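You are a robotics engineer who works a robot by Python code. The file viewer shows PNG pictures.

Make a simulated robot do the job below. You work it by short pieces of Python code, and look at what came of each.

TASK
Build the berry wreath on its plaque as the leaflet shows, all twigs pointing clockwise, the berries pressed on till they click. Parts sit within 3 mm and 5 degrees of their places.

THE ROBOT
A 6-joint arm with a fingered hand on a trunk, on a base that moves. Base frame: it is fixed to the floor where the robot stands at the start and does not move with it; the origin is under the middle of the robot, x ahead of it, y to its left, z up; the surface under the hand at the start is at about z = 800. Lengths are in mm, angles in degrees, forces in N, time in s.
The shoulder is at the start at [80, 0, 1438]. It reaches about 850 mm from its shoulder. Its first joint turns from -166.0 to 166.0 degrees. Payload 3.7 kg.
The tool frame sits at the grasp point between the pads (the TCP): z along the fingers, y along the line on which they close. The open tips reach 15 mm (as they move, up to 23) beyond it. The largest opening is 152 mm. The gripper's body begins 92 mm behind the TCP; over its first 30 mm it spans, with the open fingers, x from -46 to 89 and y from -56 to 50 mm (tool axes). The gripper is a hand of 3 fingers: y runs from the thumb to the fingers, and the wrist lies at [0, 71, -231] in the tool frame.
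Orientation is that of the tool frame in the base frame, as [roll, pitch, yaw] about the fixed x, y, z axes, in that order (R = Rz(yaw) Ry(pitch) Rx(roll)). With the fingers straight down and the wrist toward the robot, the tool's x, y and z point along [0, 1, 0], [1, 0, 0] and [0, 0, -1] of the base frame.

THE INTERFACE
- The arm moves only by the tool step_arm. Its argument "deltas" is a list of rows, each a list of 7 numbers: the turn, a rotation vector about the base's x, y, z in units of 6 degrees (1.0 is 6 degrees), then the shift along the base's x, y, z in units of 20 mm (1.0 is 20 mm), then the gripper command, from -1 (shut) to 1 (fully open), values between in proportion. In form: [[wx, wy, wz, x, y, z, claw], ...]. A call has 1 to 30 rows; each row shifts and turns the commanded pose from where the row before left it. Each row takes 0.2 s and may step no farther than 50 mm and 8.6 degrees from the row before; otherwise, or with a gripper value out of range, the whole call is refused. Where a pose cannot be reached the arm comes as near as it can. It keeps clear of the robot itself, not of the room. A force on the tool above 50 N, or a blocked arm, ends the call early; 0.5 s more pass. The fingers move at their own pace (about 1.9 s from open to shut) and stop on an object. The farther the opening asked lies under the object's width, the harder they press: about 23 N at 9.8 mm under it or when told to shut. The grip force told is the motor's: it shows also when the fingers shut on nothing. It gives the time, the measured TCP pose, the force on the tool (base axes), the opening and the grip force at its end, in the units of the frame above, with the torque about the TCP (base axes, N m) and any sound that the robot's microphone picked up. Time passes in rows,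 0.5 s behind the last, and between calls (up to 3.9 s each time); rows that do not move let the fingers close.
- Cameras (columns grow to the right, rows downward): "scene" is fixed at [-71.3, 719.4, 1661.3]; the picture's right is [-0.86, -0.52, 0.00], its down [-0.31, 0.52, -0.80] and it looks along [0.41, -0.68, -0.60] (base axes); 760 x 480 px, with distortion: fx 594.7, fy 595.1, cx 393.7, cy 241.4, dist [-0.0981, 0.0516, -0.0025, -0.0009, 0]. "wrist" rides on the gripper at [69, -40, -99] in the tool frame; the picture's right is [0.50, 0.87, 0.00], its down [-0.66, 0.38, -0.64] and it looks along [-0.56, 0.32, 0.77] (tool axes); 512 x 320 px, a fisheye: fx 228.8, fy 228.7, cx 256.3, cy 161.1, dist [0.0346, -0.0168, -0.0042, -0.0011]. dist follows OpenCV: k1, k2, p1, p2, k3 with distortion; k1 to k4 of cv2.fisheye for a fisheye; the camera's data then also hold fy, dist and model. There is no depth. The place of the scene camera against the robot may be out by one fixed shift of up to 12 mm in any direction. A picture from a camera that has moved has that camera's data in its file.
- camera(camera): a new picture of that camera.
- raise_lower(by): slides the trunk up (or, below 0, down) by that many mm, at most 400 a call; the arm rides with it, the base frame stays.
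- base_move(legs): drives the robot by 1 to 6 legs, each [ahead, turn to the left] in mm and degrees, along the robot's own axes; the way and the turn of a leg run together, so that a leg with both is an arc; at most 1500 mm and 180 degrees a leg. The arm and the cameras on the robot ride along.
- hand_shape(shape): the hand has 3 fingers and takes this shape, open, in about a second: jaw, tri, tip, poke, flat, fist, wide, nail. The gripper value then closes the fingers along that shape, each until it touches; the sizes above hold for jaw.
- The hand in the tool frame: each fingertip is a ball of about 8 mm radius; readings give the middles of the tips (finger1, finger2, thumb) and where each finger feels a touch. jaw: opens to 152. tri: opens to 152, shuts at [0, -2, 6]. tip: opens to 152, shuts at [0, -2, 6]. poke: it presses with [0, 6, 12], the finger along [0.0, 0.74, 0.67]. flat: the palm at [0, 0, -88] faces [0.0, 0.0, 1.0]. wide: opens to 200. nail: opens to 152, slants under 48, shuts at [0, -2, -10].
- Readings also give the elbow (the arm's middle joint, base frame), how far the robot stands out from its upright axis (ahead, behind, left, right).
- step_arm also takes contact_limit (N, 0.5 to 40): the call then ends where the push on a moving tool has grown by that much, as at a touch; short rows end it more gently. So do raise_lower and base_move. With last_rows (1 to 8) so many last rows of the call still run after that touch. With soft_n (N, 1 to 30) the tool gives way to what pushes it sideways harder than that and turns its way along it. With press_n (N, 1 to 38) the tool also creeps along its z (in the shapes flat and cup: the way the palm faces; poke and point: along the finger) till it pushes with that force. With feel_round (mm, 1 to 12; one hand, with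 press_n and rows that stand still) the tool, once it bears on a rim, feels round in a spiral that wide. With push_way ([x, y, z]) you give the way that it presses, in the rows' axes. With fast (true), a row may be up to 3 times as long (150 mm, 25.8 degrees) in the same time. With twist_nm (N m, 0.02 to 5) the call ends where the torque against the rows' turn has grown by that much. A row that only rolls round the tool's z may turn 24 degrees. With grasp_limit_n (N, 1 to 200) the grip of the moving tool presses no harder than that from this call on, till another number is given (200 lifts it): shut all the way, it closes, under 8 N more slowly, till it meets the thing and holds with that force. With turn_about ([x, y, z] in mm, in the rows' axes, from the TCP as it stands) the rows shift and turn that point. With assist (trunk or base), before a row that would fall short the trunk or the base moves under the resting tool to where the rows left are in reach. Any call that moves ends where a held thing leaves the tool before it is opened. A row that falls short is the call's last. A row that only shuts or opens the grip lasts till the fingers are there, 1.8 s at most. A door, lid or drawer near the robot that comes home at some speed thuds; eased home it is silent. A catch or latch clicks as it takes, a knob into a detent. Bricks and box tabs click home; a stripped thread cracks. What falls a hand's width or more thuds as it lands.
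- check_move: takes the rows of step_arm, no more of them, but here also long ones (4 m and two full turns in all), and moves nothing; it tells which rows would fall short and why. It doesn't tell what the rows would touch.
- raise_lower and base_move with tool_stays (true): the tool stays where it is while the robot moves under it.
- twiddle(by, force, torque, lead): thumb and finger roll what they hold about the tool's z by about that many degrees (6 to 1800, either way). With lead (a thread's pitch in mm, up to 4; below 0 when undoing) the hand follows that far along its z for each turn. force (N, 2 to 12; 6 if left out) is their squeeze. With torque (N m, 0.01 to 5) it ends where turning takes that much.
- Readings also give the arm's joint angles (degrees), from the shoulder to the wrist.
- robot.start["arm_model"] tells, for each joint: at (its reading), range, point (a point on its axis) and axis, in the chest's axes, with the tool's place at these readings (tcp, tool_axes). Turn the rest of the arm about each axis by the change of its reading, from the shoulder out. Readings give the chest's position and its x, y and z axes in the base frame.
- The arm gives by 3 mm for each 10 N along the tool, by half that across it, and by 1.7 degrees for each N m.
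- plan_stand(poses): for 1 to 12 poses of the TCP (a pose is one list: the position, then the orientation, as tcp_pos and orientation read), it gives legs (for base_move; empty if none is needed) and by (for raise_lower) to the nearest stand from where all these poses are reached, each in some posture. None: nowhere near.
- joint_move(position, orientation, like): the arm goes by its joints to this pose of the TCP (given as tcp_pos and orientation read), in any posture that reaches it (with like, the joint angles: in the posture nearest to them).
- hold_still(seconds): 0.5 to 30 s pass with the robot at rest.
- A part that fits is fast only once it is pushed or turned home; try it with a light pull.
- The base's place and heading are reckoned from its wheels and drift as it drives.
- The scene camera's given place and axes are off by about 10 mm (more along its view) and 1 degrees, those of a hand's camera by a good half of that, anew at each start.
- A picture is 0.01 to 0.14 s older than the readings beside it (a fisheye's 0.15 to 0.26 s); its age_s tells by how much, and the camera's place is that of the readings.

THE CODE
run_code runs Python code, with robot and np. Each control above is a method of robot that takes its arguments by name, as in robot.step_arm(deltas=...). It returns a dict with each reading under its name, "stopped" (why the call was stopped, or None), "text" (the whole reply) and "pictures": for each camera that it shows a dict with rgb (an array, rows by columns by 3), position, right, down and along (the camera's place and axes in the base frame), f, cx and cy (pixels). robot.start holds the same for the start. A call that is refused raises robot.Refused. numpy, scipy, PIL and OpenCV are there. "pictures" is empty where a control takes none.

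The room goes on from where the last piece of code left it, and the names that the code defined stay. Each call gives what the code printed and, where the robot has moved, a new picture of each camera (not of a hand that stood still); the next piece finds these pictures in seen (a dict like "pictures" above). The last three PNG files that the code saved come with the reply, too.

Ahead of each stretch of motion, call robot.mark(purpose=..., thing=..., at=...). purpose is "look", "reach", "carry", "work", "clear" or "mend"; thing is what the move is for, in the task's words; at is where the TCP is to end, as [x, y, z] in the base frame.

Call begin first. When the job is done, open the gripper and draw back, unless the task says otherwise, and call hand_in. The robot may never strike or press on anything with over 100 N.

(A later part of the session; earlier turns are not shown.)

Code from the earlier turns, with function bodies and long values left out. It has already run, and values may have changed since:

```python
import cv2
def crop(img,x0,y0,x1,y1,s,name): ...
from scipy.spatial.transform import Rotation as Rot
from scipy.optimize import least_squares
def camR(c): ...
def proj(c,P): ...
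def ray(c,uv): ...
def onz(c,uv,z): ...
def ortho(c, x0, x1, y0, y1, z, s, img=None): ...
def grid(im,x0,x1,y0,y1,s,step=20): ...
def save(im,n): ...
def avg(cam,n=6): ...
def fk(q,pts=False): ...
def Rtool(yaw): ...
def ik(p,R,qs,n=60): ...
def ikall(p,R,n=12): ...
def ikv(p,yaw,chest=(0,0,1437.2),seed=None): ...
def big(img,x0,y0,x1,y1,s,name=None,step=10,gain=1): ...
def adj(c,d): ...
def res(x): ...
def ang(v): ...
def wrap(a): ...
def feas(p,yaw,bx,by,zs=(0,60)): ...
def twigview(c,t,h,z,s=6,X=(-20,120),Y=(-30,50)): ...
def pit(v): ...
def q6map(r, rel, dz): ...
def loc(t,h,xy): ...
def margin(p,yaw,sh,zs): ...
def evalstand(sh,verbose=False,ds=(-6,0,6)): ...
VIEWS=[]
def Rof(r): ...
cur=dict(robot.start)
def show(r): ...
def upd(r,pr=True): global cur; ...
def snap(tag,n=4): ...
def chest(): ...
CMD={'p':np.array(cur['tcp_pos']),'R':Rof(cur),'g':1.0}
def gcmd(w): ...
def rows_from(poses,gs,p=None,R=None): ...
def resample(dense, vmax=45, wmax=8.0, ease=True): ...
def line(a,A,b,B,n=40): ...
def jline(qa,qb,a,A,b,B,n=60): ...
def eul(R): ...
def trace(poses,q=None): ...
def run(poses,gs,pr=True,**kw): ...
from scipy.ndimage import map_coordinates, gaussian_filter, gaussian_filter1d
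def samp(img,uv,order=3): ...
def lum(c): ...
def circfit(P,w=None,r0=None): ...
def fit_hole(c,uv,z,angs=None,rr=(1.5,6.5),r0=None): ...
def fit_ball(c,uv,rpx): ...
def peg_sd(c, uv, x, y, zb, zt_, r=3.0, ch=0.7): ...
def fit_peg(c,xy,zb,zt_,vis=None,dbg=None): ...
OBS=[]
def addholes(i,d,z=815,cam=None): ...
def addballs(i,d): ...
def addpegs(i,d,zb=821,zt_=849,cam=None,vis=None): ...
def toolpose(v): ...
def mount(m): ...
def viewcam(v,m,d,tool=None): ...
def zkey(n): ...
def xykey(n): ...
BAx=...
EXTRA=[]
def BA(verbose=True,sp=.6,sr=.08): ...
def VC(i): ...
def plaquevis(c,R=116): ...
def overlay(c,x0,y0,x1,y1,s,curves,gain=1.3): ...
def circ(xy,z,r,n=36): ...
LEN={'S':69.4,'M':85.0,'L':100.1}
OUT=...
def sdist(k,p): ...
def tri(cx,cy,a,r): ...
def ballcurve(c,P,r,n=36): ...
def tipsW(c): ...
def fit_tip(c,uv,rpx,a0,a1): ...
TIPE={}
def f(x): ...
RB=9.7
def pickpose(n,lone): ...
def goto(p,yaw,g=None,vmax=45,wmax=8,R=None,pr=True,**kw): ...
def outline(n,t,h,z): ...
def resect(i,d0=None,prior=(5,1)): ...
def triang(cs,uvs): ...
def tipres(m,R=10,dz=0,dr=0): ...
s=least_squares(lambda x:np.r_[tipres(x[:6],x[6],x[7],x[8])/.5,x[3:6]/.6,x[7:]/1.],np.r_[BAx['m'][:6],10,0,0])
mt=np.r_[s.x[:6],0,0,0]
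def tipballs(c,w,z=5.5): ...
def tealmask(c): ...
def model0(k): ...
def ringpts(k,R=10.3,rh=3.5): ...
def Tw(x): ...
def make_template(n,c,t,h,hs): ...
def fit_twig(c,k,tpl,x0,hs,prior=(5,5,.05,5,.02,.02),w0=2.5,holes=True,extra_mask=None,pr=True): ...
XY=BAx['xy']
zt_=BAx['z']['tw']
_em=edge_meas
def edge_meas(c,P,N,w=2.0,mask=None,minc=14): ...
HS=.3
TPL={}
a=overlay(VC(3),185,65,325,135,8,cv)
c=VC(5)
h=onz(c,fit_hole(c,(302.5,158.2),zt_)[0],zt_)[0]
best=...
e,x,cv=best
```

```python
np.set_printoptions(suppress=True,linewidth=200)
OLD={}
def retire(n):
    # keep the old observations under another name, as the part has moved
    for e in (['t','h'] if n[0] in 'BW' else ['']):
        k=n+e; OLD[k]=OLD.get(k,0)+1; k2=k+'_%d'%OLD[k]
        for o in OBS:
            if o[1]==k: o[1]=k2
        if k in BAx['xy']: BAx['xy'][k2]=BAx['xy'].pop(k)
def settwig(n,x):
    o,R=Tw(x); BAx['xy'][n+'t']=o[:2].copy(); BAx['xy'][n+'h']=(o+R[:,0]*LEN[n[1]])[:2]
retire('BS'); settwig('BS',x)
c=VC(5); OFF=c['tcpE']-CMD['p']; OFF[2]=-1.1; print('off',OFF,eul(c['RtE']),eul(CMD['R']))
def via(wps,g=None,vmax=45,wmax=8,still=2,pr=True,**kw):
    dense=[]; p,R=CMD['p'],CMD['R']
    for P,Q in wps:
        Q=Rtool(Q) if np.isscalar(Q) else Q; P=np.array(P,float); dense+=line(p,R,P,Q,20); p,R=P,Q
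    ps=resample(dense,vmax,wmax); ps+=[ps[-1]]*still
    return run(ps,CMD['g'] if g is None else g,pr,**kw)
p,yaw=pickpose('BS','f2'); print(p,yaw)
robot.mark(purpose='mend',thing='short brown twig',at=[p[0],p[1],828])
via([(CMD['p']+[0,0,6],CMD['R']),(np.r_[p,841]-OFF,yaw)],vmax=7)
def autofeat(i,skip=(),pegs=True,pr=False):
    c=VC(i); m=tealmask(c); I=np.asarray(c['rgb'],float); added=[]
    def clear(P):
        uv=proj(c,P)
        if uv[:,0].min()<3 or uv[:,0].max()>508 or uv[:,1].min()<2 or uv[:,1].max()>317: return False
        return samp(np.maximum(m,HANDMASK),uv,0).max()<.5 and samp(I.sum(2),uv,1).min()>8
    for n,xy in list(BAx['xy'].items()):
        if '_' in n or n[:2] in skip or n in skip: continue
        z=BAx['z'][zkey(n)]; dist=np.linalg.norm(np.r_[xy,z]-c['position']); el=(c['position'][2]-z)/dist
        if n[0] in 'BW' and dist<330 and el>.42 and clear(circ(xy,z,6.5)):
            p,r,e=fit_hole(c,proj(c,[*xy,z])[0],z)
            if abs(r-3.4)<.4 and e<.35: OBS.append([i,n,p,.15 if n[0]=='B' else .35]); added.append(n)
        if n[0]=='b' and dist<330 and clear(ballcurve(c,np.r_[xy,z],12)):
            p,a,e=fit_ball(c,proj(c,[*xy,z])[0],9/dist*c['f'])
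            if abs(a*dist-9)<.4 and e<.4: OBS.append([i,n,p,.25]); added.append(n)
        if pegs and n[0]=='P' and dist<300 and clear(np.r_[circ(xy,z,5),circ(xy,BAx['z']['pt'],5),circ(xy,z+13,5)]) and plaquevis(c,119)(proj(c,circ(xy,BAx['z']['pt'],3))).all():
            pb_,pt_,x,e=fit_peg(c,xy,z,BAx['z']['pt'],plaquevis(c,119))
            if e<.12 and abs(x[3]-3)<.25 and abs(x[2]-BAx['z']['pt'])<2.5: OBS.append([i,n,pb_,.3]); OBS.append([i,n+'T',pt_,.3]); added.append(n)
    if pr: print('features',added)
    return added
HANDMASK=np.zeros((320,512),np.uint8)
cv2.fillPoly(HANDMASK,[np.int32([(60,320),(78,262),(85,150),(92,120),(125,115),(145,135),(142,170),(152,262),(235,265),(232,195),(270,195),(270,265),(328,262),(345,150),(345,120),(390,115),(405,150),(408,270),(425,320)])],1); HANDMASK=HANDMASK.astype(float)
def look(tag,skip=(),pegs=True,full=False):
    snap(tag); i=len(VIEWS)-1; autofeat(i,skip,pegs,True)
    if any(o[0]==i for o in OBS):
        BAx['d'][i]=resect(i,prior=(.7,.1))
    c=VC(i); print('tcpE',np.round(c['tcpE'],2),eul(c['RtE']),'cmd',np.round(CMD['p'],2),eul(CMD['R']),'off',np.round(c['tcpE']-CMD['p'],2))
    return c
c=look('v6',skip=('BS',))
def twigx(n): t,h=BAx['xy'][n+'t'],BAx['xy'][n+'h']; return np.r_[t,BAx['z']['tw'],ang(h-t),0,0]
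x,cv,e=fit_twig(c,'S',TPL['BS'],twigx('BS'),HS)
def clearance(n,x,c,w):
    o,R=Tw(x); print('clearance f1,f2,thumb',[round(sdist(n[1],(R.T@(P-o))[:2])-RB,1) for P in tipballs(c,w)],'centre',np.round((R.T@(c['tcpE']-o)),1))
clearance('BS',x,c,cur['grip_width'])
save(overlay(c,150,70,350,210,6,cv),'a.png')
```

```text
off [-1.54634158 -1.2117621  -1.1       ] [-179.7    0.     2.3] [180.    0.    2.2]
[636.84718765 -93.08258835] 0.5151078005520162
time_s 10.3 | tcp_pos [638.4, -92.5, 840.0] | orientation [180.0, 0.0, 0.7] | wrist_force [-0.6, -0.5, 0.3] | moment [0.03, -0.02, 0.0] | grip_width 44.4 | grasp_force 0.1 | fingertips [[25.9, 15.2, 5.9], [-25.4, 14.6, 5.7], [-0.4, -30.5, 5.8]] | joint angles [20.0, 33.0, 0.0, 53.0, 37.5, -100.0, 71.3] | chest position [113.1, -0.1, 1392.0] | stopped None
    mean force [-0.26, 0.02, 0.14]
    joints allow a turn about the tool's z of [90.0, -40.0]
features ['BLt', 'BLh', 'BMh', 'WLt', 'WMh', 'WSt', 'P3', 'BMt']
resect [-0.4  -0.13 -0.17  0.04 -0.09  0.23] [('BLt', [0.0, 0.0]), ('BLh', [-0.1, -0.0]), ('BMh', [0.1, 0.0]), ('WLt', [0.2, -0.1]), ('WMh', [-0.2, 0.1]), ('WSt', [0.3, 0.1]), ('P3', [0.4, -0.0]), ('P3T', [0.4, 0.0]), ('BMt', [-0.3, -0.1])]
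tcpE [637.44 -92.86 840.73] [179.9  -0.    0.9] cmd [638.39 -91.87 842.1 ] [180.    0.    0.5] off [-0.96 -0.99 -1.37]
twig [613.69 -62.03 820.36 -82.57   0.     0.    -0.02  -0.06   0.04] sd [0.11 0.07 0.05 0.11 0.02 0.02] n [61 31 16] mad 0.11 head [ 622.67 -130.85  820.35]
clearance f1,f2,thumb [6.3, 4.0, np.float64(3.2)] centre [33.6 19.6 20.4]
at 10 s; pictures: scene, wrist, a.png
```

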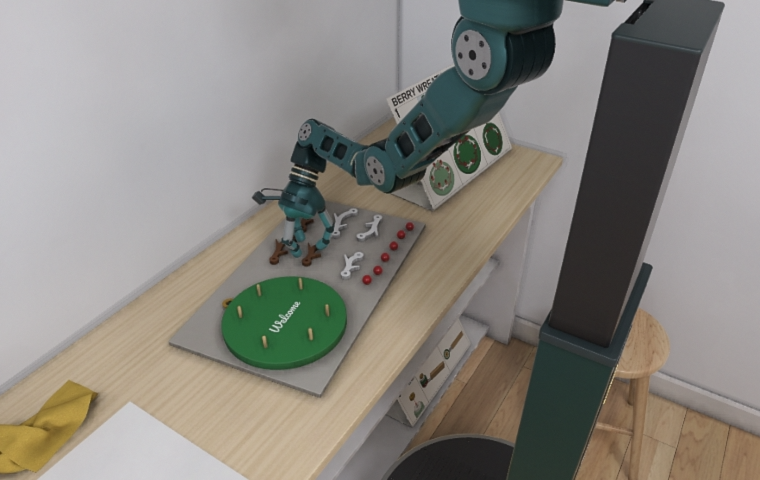

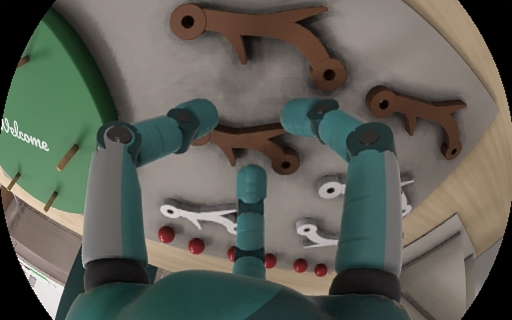

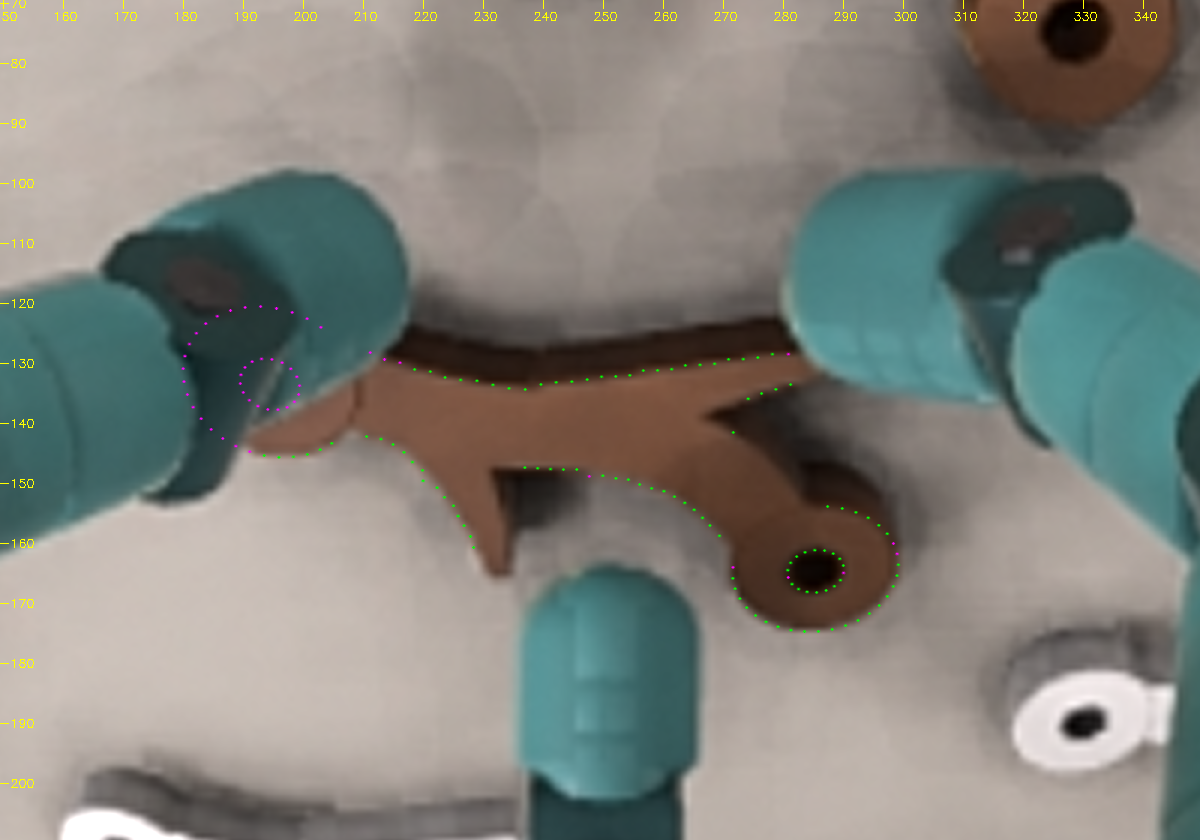

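```python
settwig('BS',x)
robot.mark(purpose='reach',thing='short brown twig',at=[637,-93,828])
p0=CMD['p'].copy(); dzs=[-3,-6,-8.5,-10,-10.8,-11.6,-12.4,-13.2,-14,-14.8,-15.6,-16.4]
ps=[(p0+[-.6*min(1,(i+1)/2),-.2*min(1,(i+1)/2),dz],CMD['R']) for i,dz in enumerate(dzs)]
r=run(ps,CMD['g'],contact_limit=2.0); print(r['text'])
```

```text
time_s 12.9 | tcp_pos [636.5, -91.5, 827.7] | orientation [179.8, 0.0, 0.6] | wrist_force [-0.1, -0.4, 0.1] | moment [-0.02, 0.0, 0.0] | grip_width 44.4 | grasp_force 0.1 | fingertips [[25.9, 15.2, 5.9], [-25.4, 14.6, 5.7], [-0.4, -30.5, 5.8]] | joint angles [20.0, 33.6, 0.0, 49.0, 37.2, -97.2, 69.3] | chest position [113.1, -0.1, 1392.0] | stopped stopped in row 11: the force on the tool changed by as much as was asked; the commanded pose now lies on the row's line, as far along as the tool got
    touch [None, [-26.8, 12.8, 15.2], None]
    joints allow a turn about the tool's z of [90.0, -30.0]
    stopped in row 11 the force on the tool changed by as much as was asked; the commanded pose now lies on the row's line, as far along as the tool got
time_s: 12.9
tcp_pos: [636.5, -91.5, 827.7]
orientation: [179.8, 0.0, 0.6]
wrist_force: [-0.1, -0.4, 0.1]
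moment: [-0.02, 0.0, 0.0]
grip_width: 44.4
grasp_force: 0.1
shape: jaw
fingertips: [[25.9, 15.2, 5.9], [-25.4, 14.6, 5.7], [-0.4, -30.5, 5.8]]
touch: [-, [-26.8, 12.8, 15.2], -]
joint angles: [20.0, 33.6, 0.0, 49.0, 37.2, -97.2, 69.3]
elbow: [398.0, -76.4, 1128.1]
joints allow a turn about the tool's z of: [90.0, -30.0]
trunk travel left (down, up): [-752.0, 88.0]
robot x, y, heading: [112.3, -3.5, 0.1]
stands out: [619.0, 268.0, 304.0, 304.0]
chest position: [113.1, -0.1, 1392.0]
chest axes: [[1.0, -0.0006, 0.0], [0.0006, 1.0, 0.0], [0.0, 0.0, 1.0]]
stopped in row 11: the force on the tool changed by as much as was asked; the commanded pose now lies on the row's line, as far along as the tool got
at 13 s; pictures: scene, wrist
```

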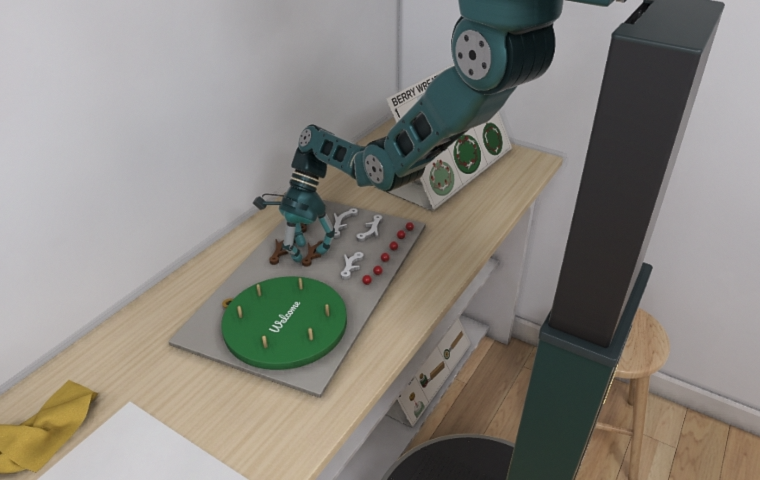

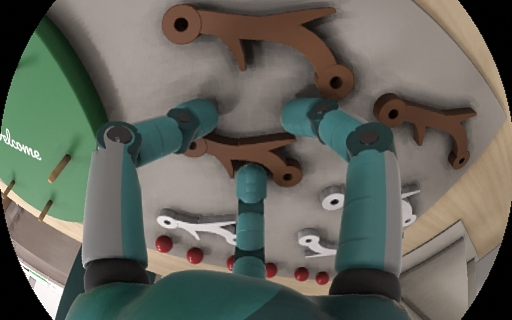

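```python
def hold(g,n=1,pr=True,**kw): return run([(CMD['p'],CMD['R'])]*n,g,pr,**kw)
CMD['R']=Rtool(0.5); CMD['p']=np.array([637.8,-92.07,828.8])
r=hold(-1.0,3,grasp_limit_n=7.5)
c=look('v7',skip=('BS',))
x,cv,e=fit_twig(c,'S',TPL['BS'],twigx('BS'),HS,w0=4)
clearance('BS',x,c,cur['grip_width'])
save(overlay(c,150,90,350,220,6,cv),'a.png')
```

```text
time_s 14.8 | tcp_pos [637.7, -92.7, 829.3] | orientation [179.8, -0.3, 0.7] | wrist_force [1.3, -1.3, 1.9] | moment [-0.06, -0.07, -0.01] | grip_width 3.4 | grasp_force 5.1 | fingertips [[9.1, 5.0, 8.5], [-21.2, 12.0, 7.6], [-0.6, -7.2, 6.7]] | joint angles [20.0, 33.7, 0.0, 49.3, 37.2, -97.3, 69.3] | chest position [112.9, -0.2, 1392.0] | stopped None
    mean force [0.18, -0.26, 1.87]
    touch [[6.8, 4.9, 13.6], [-15.3, 11.5, 8.8], None]
    joints allow a turn about the tool's z of [90.0, -30.0]
features ['BLh', 'BMh', 'P3', 'BMt']
resect [-0.23 -0.21 -0.2   0.14 -0.05  0.23] [('BLh', [-0.1, -0.1]), ('BMh', [0.1, 0.1]), ('P3', [0.4, 0.0]), ('P3T', [0.3, 0.1]), ('BMt', [-0.1, -0.1])]
tcpE [637.73 -92.37 828.59] [180.   -0.3   0.9] cmd [637.8  -92.07 828.8 ] [180.    0.    0.5] off [-0.07 -0.3  -0.21]
twig [617.52 -61.75 820.36 -85.11   0.     0.    -0.07  -0.09   0.06] sd [0.17 0.08 0.05 0.17 0.02 0.02] n [ 5 32 17] mad 0.10 head [ 623.43 -130.89  820.36]
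clearance f1,f2,thumb [-1.6, -14.2, -0.9] centre [32.2 17.5  8.2]
at 15 s; pictures: scene, wrist, a.png
```

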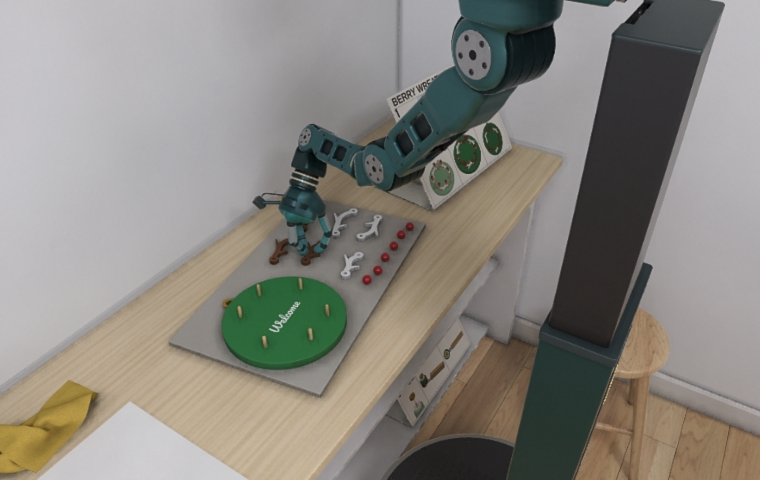

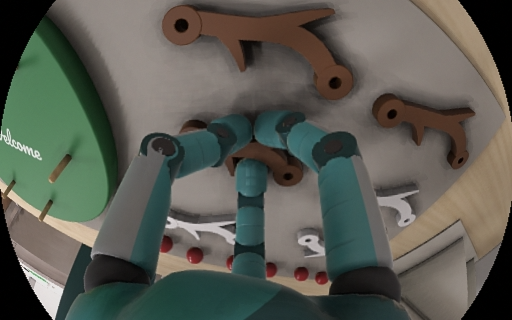

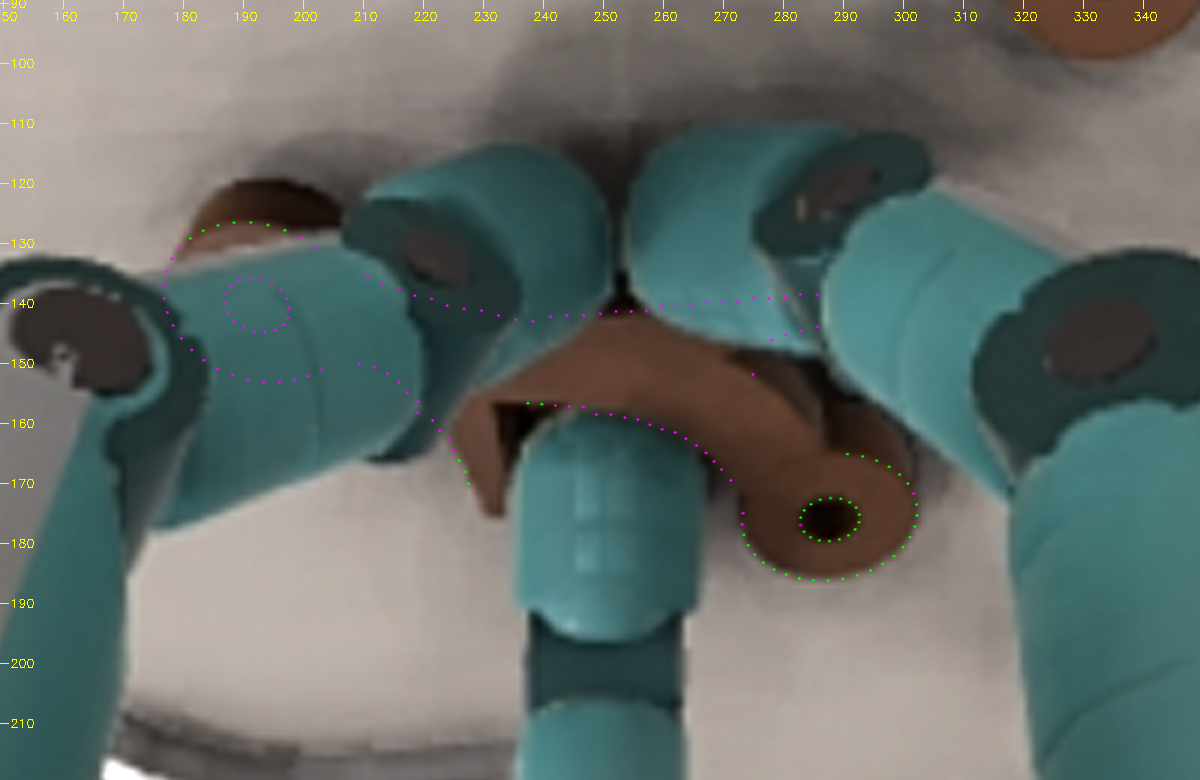

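```python
settwig('BS',x); x7=x.copy()
r=hold(-1.0,2,grasp_limit_n=14)
c=look('v8',skip=('BS',))
x,cv,e=fit_twig(c,'S',TPL['BS'],twigx('BS'),HS,w0=3)
save(overlay(c,150,90,350,220,6,cv),'a.png')
```

```text
time_s 15.5 | tcp_pos [636.1, -91.9, 829.0] | orientation [179.9, 0.0, 0.6] | wrist_force [-0.2, 0.0, 2.4] | moment [-0.02, 0.02, -0.06] | grip_width 5.4 | grasp_force 13.6 | fingertips [[6.7, 3.6, 6.2], [-19.0, 11.4, 6.0], [0.8, -5.0, 4.9]] | joint angles [20.0, 33.6, 0.0, 49.1, 37.2, -97.3, 69.3] | chest position [112.9, -0.1, 1392.0] | stopped None
    mean force [0.49, -0.41, 1.94]
    touch [None, [-14.6, 10.0, 7.9], None]
    joints allow a turn about the tool's z of [90.0, -30.0]
features ['BLh', 'BMh', 'WMh', 'P3', 'BMt']
resect [ 0.45 -0.23 -1.4   0.08 -0.09  0.33] [('BLh', [-0.1, -0.1]), ('BMh', [0.1, 0.1]), ('WMh', [0.2, -0.0]), ('P3', [0.4, 0.0]), ('P3T', [0.4, -0.0]), ('BMt', [-0.2, -0.1])]
tcpE [636.81 -92.31 827.88] [179.9  -0.1   0.9] cmd [637.8  -92.07 828.8 ] [180.    0.    0.5] off [-0.99 -0.24 -0.92]
twig [617.09 -63.33 820.36 -84.96   0.    -0.    -0.07   0.02   0.06] sd [0.19 0.09 0.05 0.2  0.02 0.02] n [ 2 26 17] mad 0.12 head [ 623.19 -132.46  820.36]
at 16 s; pictures: scene, wrist, a.png
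```

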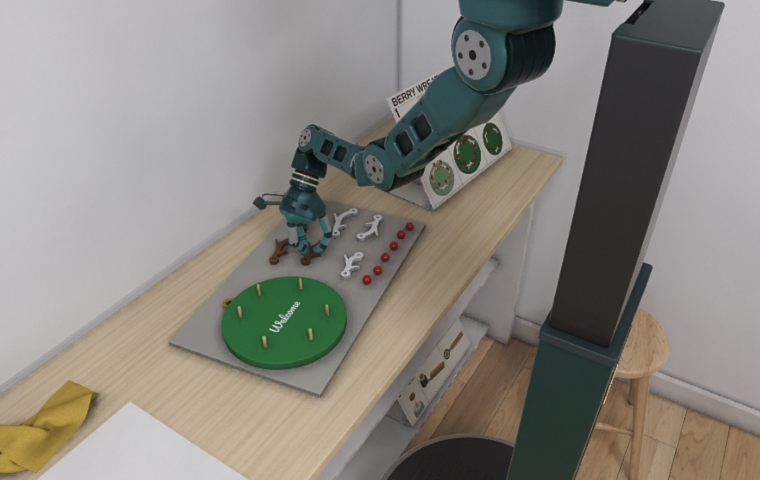

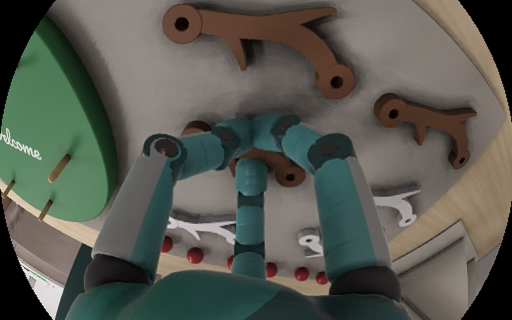

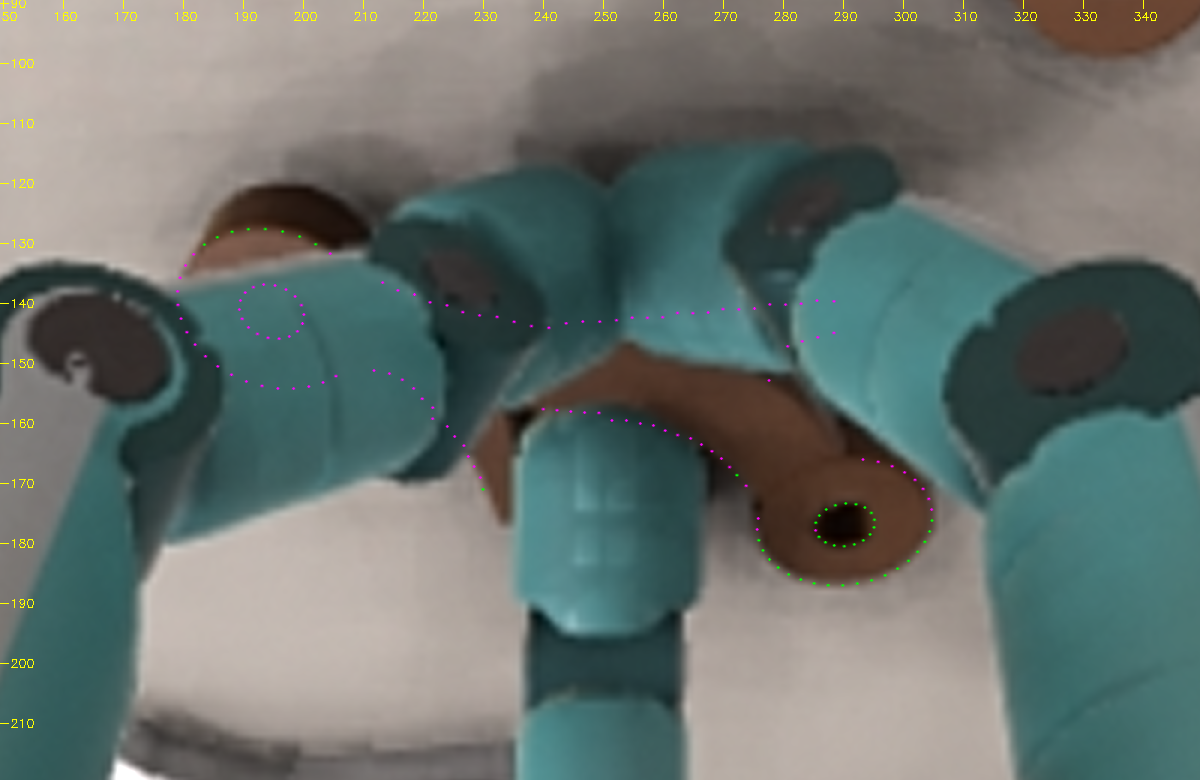

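```python
settwig('BS',x)
t,h=BAx['xy']['BSt'],BAx['xy']['BSh']
p=loc(t,h,(35.4,15.5)); yaw=ang(h-t)+23-90+150; print(p,yaw)
robot.mark(purpose='mend',thing='short brown twig',at=[p[0],p[1],828.5])
OFF=np.array([-.8,-.3,-.9])
P=np.r_[p,828.6]-OFF; R=Rtool(yaw-.3)
ps=[(CMD['p']+[0,0,.6],CMD['R'])]*2+resample(line(CMD['p']+[0,0,.6],CMD['R'],P,R),3,2); ps+=[ps[-1]]*2
r=run(ps,gcmd(38))
c=look('v9',skip=('BS',))
x,cv,e=fit_twig(c,'S',TPL['BS'],twigx('BS'),HS,w0=3)
clearance('BS',x,c,cur['grip_width'])
save(overlay(c,150,90,350,220,6,cv+[(ballcurve(c,P,10),(255,0,0)) for P in tipballs(c,cur['grip_width'])]),'a.png')
```

```text
[635.64156273 -97.2326031 ] -1.9649464827350016
time_s 18.7 | tcp_pos [635.6, -96.7, 827.4] | orientation [179.7, 0.0, -2.4] | wrist_force [-0.2, 0.0, 0.3] | moment [0.02, -0.01, -0.02] | grip_width 37.8 | grasp_force 0.0 | fingertips [[23.0, 12.9, 5.8], [-24.2, 14.8, 6.2], [-0.2, -27.3, 7.0]] | joint angles [20.8, 32.8, 0.0, 50.6, 37.7, -96.4, 71.5] | chest position [113.2, -0.1, 1392.0] | stopped None
    mean force [-0.12, 0.43, 0.44]
    joints allow a turn about the tool's z of [90.0, -40.0]
features ['BLt', 'BLh', 'BMh', 'WLh', 'WMh', 'WSt', 'P3', 'BMt']
resect [-0.2  -0.48  0.22  0.19 -0.09  0.43] [('BLt', [-0.1, -0.0]), ('BLh', [-0.1, -0.1]), ('BMh', [0.2, 0.1]), ('WLh', [-0.1, -0.0]), ('WMh', [-0.0, 0.0]), ('WSt', [0.3, 0.0]), ('P3', [0.3, 0.1]), ('P3T', [0.3, -0.1]), ('BMt', [-0.3, -0.1])]
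tcpE [635.87 -97.17 827.87] [180.   -0.1  -1.9] cmd [636.44 -96.93 829.5 ] [180.    0.   -2.3] off [-0.57 -0.24 -1.63]
twig [618.37 -63.53 820.34 -85.39   0.     0.    -0.03   0.     0.12] sd [0.14 0.08 0.07 0.14 0.02 0.02] n [57 29 17] mad 0.14 head [ 623.94 -132.7   820.34]
clearance f1,f2,thumb [-0.4, 3.4, np.float64(-1.0)] centre [34.9 14.7  7.5]
at 19 s; pictures: scene, wrist, a.png
```

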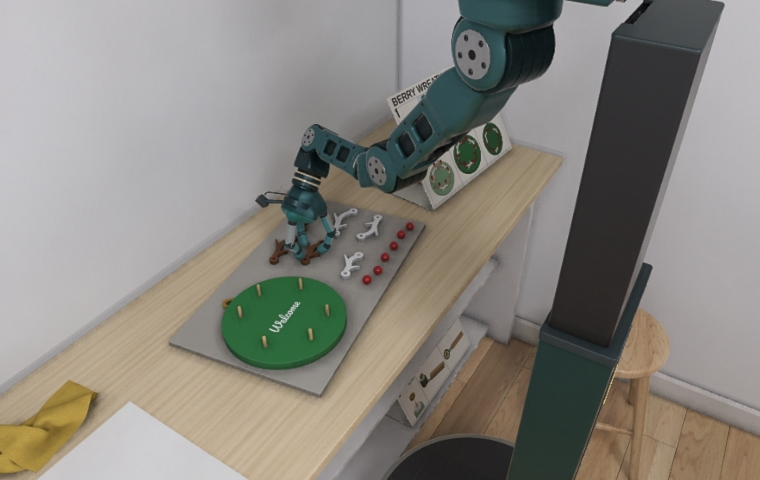

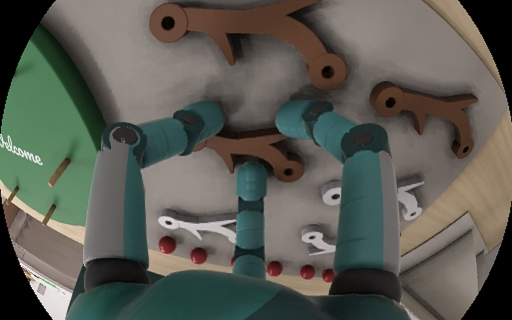

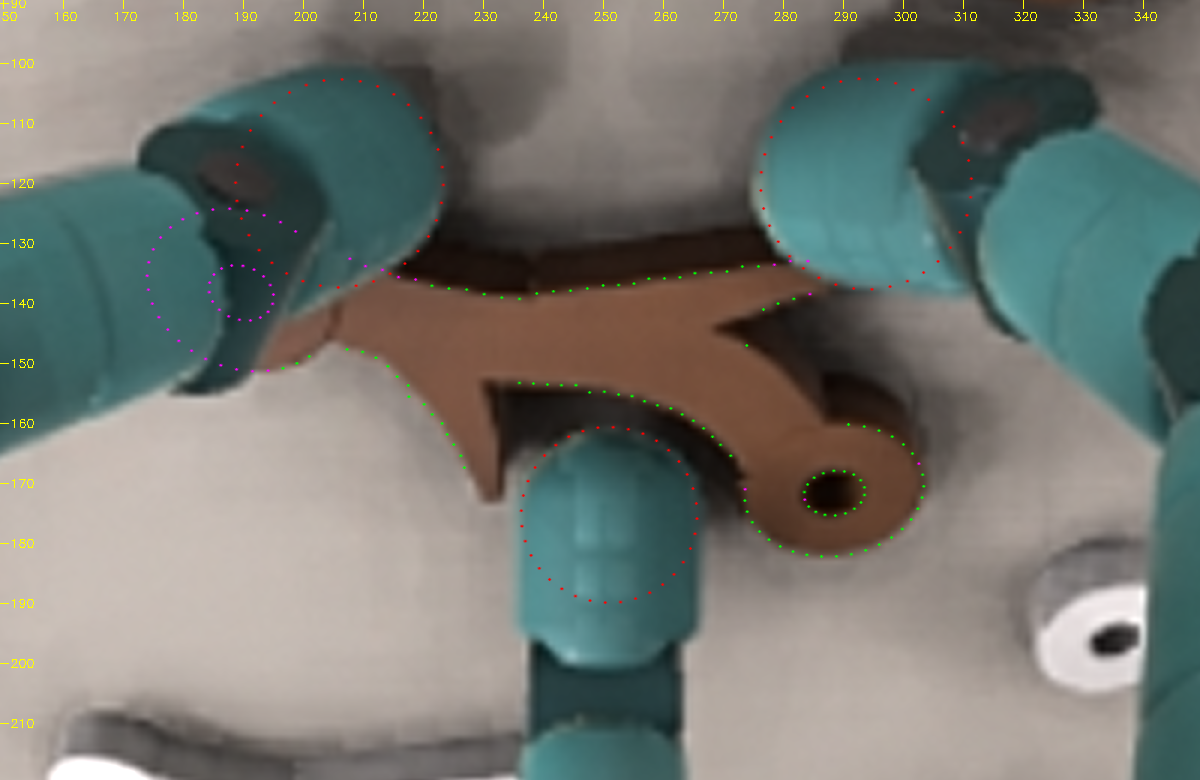

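```python
settwig('BS',x)
robot.mark(purpose='reach',thing='short brown twig',at=[636,-97,828])
r=hold(-1.0,3,grasp_limit_n=12)
c=look('v10',skip=('BS',))
x,cv,e=fit_twig(c,'S',TPL['BS'],twigx('BS'),HS,w0=3)
clearance('BS',x,c,cur['grip_width'])
save(overlay(c,150,90,350,220,6,cv),'a.png')
```

```text
time_s 20.2 | tcp_pos [635.5, -97.0, 828.6] | orientation [179.8, -0.1, -2.3] | wrist_force [0.8, -0.3, 4.8] | moment [0.01, -0.03, -0.01] | grip_width 4.2 | grasp_force 1.4 | fingertips [[9.8, 5.4, 6.8], [-21.4, 11.0, 7.4], [0.0, -7.4, 7.0]] | joint angles [20.7, 32.7, 0.0, 50.8, 37.7, -96.5, 71.5] | chest position [113.0, -0.2, 1392.0] | stopped None
    mean force [0.67, -0.49, 1.71]
    touch [[7.7, 4.4, 13.8], [-14.4, 10.4, 9.0], [-2.6, -5.5, 11.1]]
    joints allow a turn about the tool's z of [90.0, -40.0]
features ['BLt', 'BLh', 'BMh', 'WLh', 'WMh', 'P3', 'BMt']
resect [ 0.82 -0.4   0.03  0.11 -0.16  0.27] [('BLt', [0.1, -0.1]), ('BLh', [-0.1, -0.1]), ('BMh', [0.2, 0.1]), ('WLh', [-0.0, -0.0]), ('WMh', [-0.3, 0.1]), ('P3', [0.5, -0.1]), ('P3T', [0.4, -0.0]), ('BMt', [-0.3, -0.0])]
tcpE [636.67 -97.82 828.85] [179.9  -0.2  -2.1] cmd [636.44 -96.93 829.5 ] [180.    0.   -2.3] off [ 0.22 -0.88 -0.65]
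twig [617.93 -65.01 820.37 -88.18   0.     0.     0.02   0.06   0.07] sd [0.23 0.08 0.05 0.21 0.02 0.02] n [11 32 17] mad 0.15 head [ 620.13 -134.37  820.37]
clearance f1,f2,thumb [-2.0, -13.6, -0.9] centre [33.4 17.7  8.5]
at 20 s; pictures: scene, wrist, a.png
```

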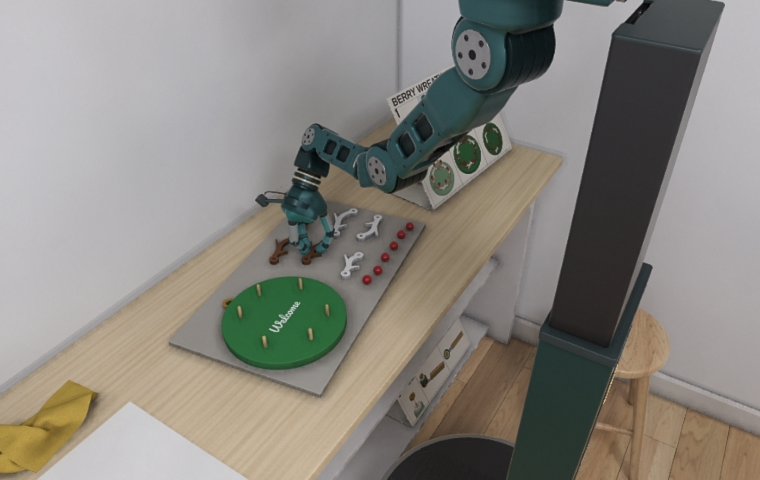

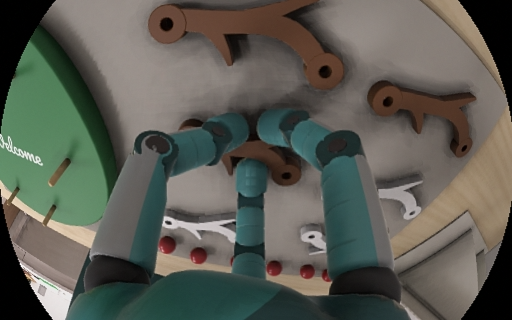

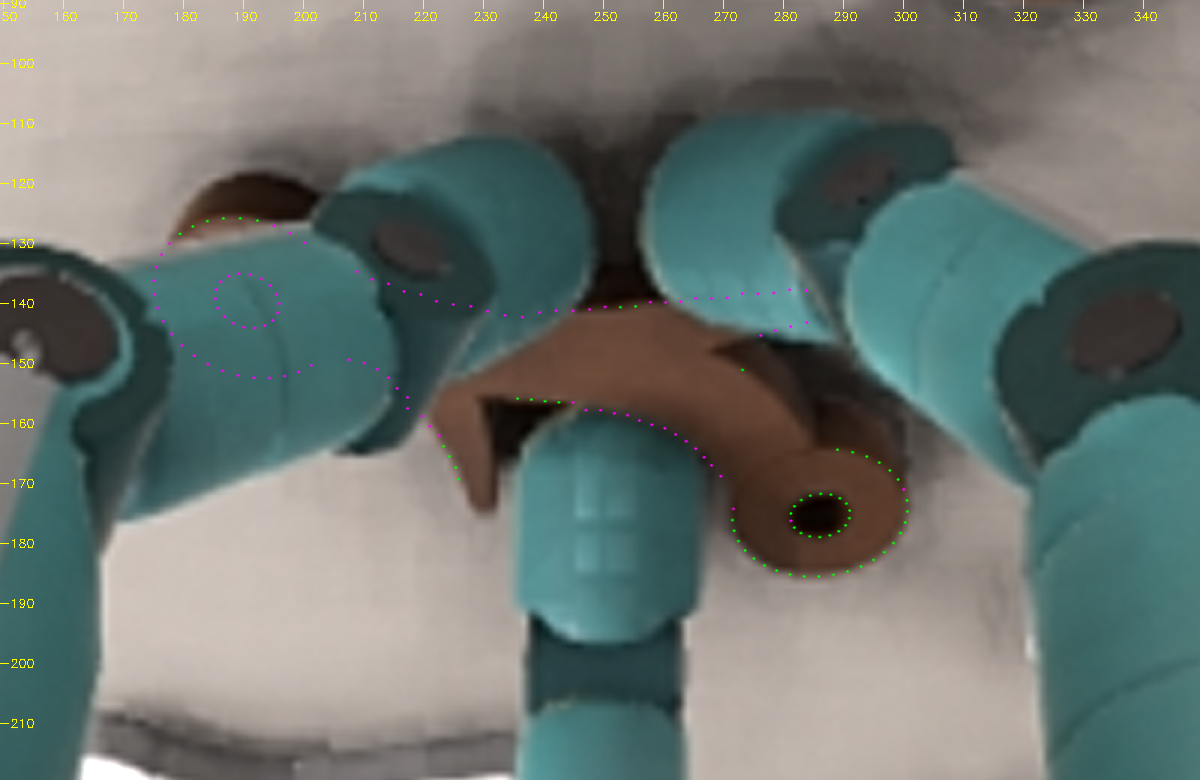

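```python
settwig('BS',x)
robot.mark(purpose='mend',thing='short brown twig',at=[636,-97,829.5])
P=CMD['p']+[0,0,1.0]
r=run([(P,CMD['R'])]*2+[(P,CMD['R'])]*2,gcmd(30))
c=look('v11',skip=('BS',))
x,cv,e=fit_twig(c,'S',TPL['BS'],twigx('BS'),HS,w0=3)
clearance('BS',x,c,cur['grip_width'])
save(overlay(c,150,90,350,220,6,cv+[(ballcurve(c,P,10),(255,0,0)) for P in tipballs(c,cur['grip_width'])]),'a.png')
```

```text
time_s 21.5 | tcp_pos [635.1, -96.8, 828.8] | orientation [179.9, -0.1, -2.3] | wrist_force [-1.2, -0.1, -0.2] | moment [-0.02, -0.01, 0.02] | grip_width 35.8 | grasp_force 0.1 | fingertips [[20.4, 13.0, 5.8], [-30.4, 17.4, 7.7], [0.1, -23.8, 5.5]] | joint angles [20.7, 32.7, 0.0, 50.9, 37.7, -96.7, 71.7] | chest position [113.2, -0.1, 1392.0] | stopped None
    mean force [0.26, 0.07, -0.07]
    joints allow a turn about the tool's z of [90.0, -40.0]
features ['BLt', 'BLh', 'BMh', 'WLh', 'WMh', 'WSt', 'P3', 'BMt']
resect [ 0.32 -0.32  0.24  0.1  -0.08  0.31] [('BLt', [-0.0, -0.1]), ('BLh', [-0.1, -0.1]), ('BMh', [0.2, 0.2]), ('WLh', [-0.0, -0.0]), ('WMh', [0.1, 0.1]), ('WSt', [0.1, 0.1]), ('P3', [0.4, -0.1]), ('P3T', [0.3, -0.1]), ('BMt', [-0.3, -0.1])]
tcpE [635.9  -97.3  828.81] [179.9  -0.1  -2. ] cmd [636.44 -96.93 830.5 ] [180.    0.   -2.3] off [-0.54 -0.36 -1.69]
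twig [616.56 -66.02 820.35 -88.28   0.01   0.    -0.05  -0.04   0.14] sd [0.16 0.09 0.06 0.16 0.02 0.02] n [53 24 17] mad 0.16 head [ 618.65 -135.39  820.34]
clearance f1,f2,thumb [5.3, 0.6, np.float64(0.5)] centre [31.8 18.4  8.5]
at 22 s; pictures: scene, wrist, a.png
```

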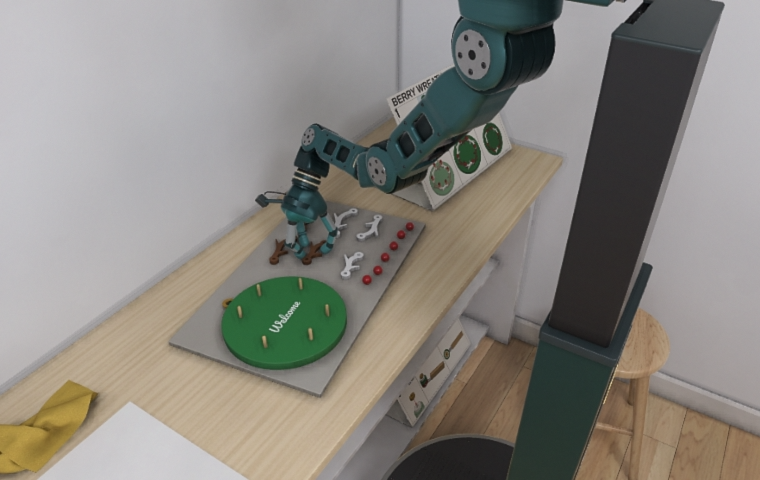

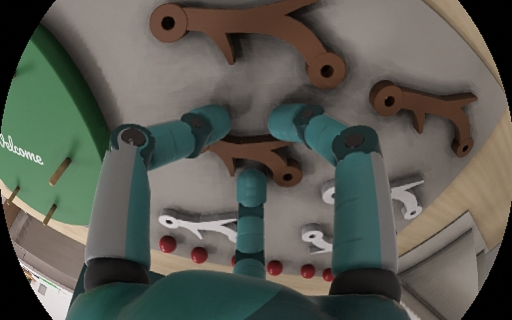

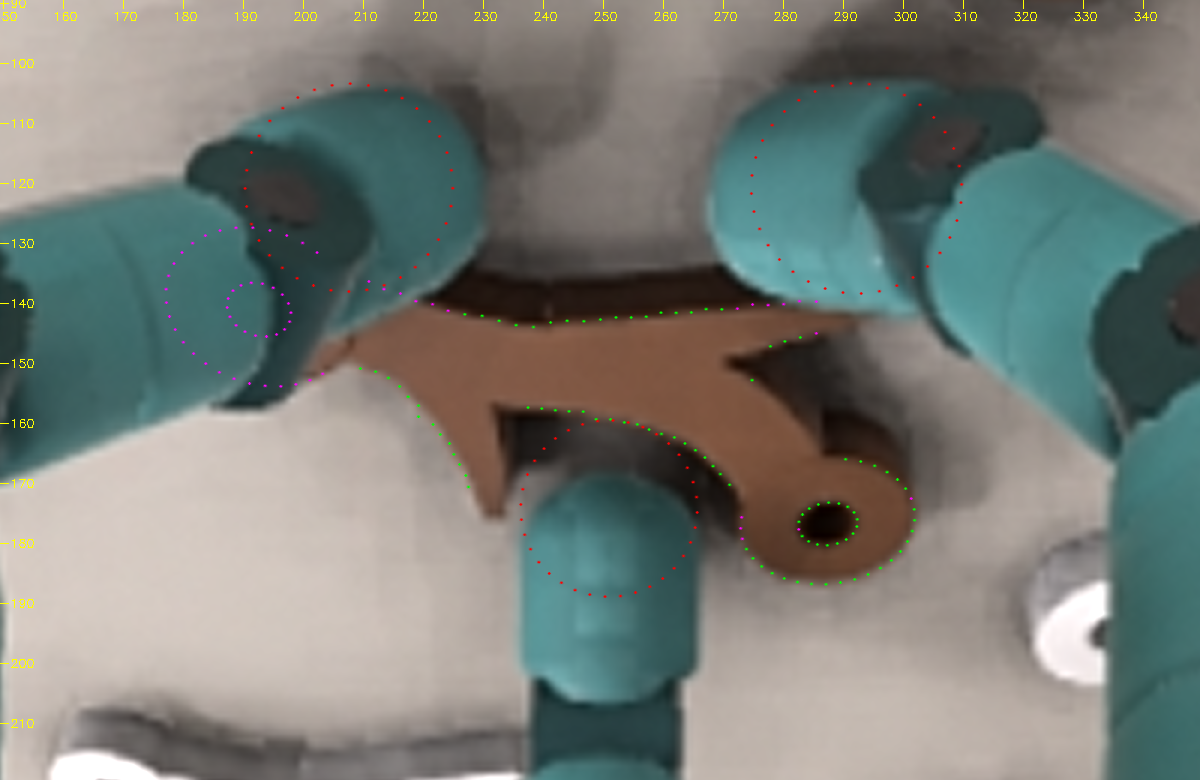

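```python
settwig('BS',x)
robot.mark(purpose='reach',thing='short brown twig',at=[636,-97,829])
r=hold(-1.0,6,grasp_limit_n=15)
c=look('v12',skip=('BS',))
x,cv,e=fit_twig(c,'S',TPL['BS'],twigx('BS'),HS,w0=3); x12=x.copy()
def inhand(c,x):
    o,R=Tw(x); return c['RtE'].T@(o-c['tcpE']),c['RtE'].T@R
def fromhand(c,ih):
    o=c['tcpE']+c['RtE']@ih[0]; return np.r_[o,Rot.from_matrix(c['RtE']@ih[1]).as_euler('ZYX',degrees=True)]
IH=inhand(c,x); a=overlay(c,165,105,335,200,7,cv)
robot.mark(purpose='carry',thing='short brown twig',at=[628,115,846])
via([(CMD['p']+[0,0,8],CMD['R'])],vmax=4)
c=look('v13',skip=('BS',))
x0=fromhand(c,IH); print('pred',np.round(x0,2))
x,cv,e=fit_twig(c,'S',TPL['BS'],x0,HS,prior=(3,3,3,3,3,3),w0=3)
save(np.vstack([a,overlay(c,165,105,335,200,7,cv)]),'a.png')
```

```text
time_s 23.7 | tcp_pos [635.6, -96.5, 832.2] | orientation [179.9, -0.1, -2.3] | wrist_force [-0.7, -0.3, 3.8] | moment [-0.02, 0.06, -0.03] | grip_width 9.0 | grasp_force 5.0 | fingertips [[7.4, 3.9, 5.1], [-16.6, 10.2, 4.6], [0.0, -5.2, 3.5]] | joint angles [20.7, 32.8, 0.0, 51.3, 37.7, -97.0, 71.9] | chest position [113.2, -0.1, 1392.7] | stopped None
    mean force [-0.28, 0.22, 1.53]
    touch [None, [-13.4, 10.1, 10.8], None]
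    joints allow a turn about the tool's z of [90.0, -40.0]
features ['BLt', 'BLh', 'BMh', 'WLh', 'P3', 'BMt']
resect [ 0.49 -0.84 -0.29  0.07 -0.1   0.28] [('BLt', [0.0, -0.1]), ('BLh', [-0.1, -0.0]), ('BMh', [0.1, 0.1]), ('WLh', [0.1, 0.0]), ('P3', [0.5, -0.1]), ('P3T', [0.3, 0.0]), ('BMt', [-0.2, -0.1])]
tcpE [635.87 -97.22 831.07] [180.   -0.1  -2. ] cmd [636.44 -96.93 830.5 ] [180.    0.   -2.3] off [-0.57 -0.29  0.57]
twig [620.34 -66.74 820.35 -90.13   0.    -0.    -0.1   -0.08   0.1 ] sd [0.15 0.08 0.05 0.16 0.02 0.02] n [ 2 29 18] mad 0.11 head [ 620.17 -136.14  820.35]
time_s 25.4 | tcp_pos [635.5, -97.5, 837.8] | orientation [179.9, -0.1, -2.3] | wrist_force [0.6, 0.1, -0.7] | moment [0.02, -0.02, 0.01] | grip_width 7.5 | grasp_force 14.8 | fingertips [[6.8, 4.2, 5.5], [-16.6, 9.6, 5.4], [-0.1, -5.0, 4.3]] | joint angles [20.7, 32.3, 0.0, 53.7, 37.9, -98.5, 73.1] | chest position [114.2, -0.2, 1391.6] | stopped None
    mean force [0.09, 0.12, -0.31]
    touch [None, [-12.0, 11.5, 14.1], None]
    joints allow a turn about the tool's z of [90.0, -40.0]
features ['BLt', 'BLh', 'BMh', 'b2', 'P3', 'BMt']
resect [ 0.3  -0.45  0.12  0.1  -0.11  0.23] [('BLt', [-0.0, 0.0]), ('BLh', [-0.1, -0.1]), ('BMh', [0.2, 0.1]), ('b2', [0.1, -0.0]), ('P3', [0.4, -0.0]), ('P3T', [0.3, -0.0]), ('BMt', [-0.2, -0.1])]
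tcpE [636.09 -97.5  837.66] [179.9  -0.1  -2.1] cmd [636.44 -96.93 838.5 ] [180.    0.   -2.3] off [-0.35 -0.57 -0.84]
pred [620.57 -67.02 826.93 -90.16  -0.02  -0.02]
twig [620.53 -67.59 823.78 -89.98  -1.68   1.1   -0.12  -0.01   0.15] sd [0.68 0.16 0.98 0.6  0.84 1.17] n [ 3 30 23] mad 0.13 head [ 620.55 -136.96  825.82]
at 25 s; pictures: scene, wrist, a.png
```

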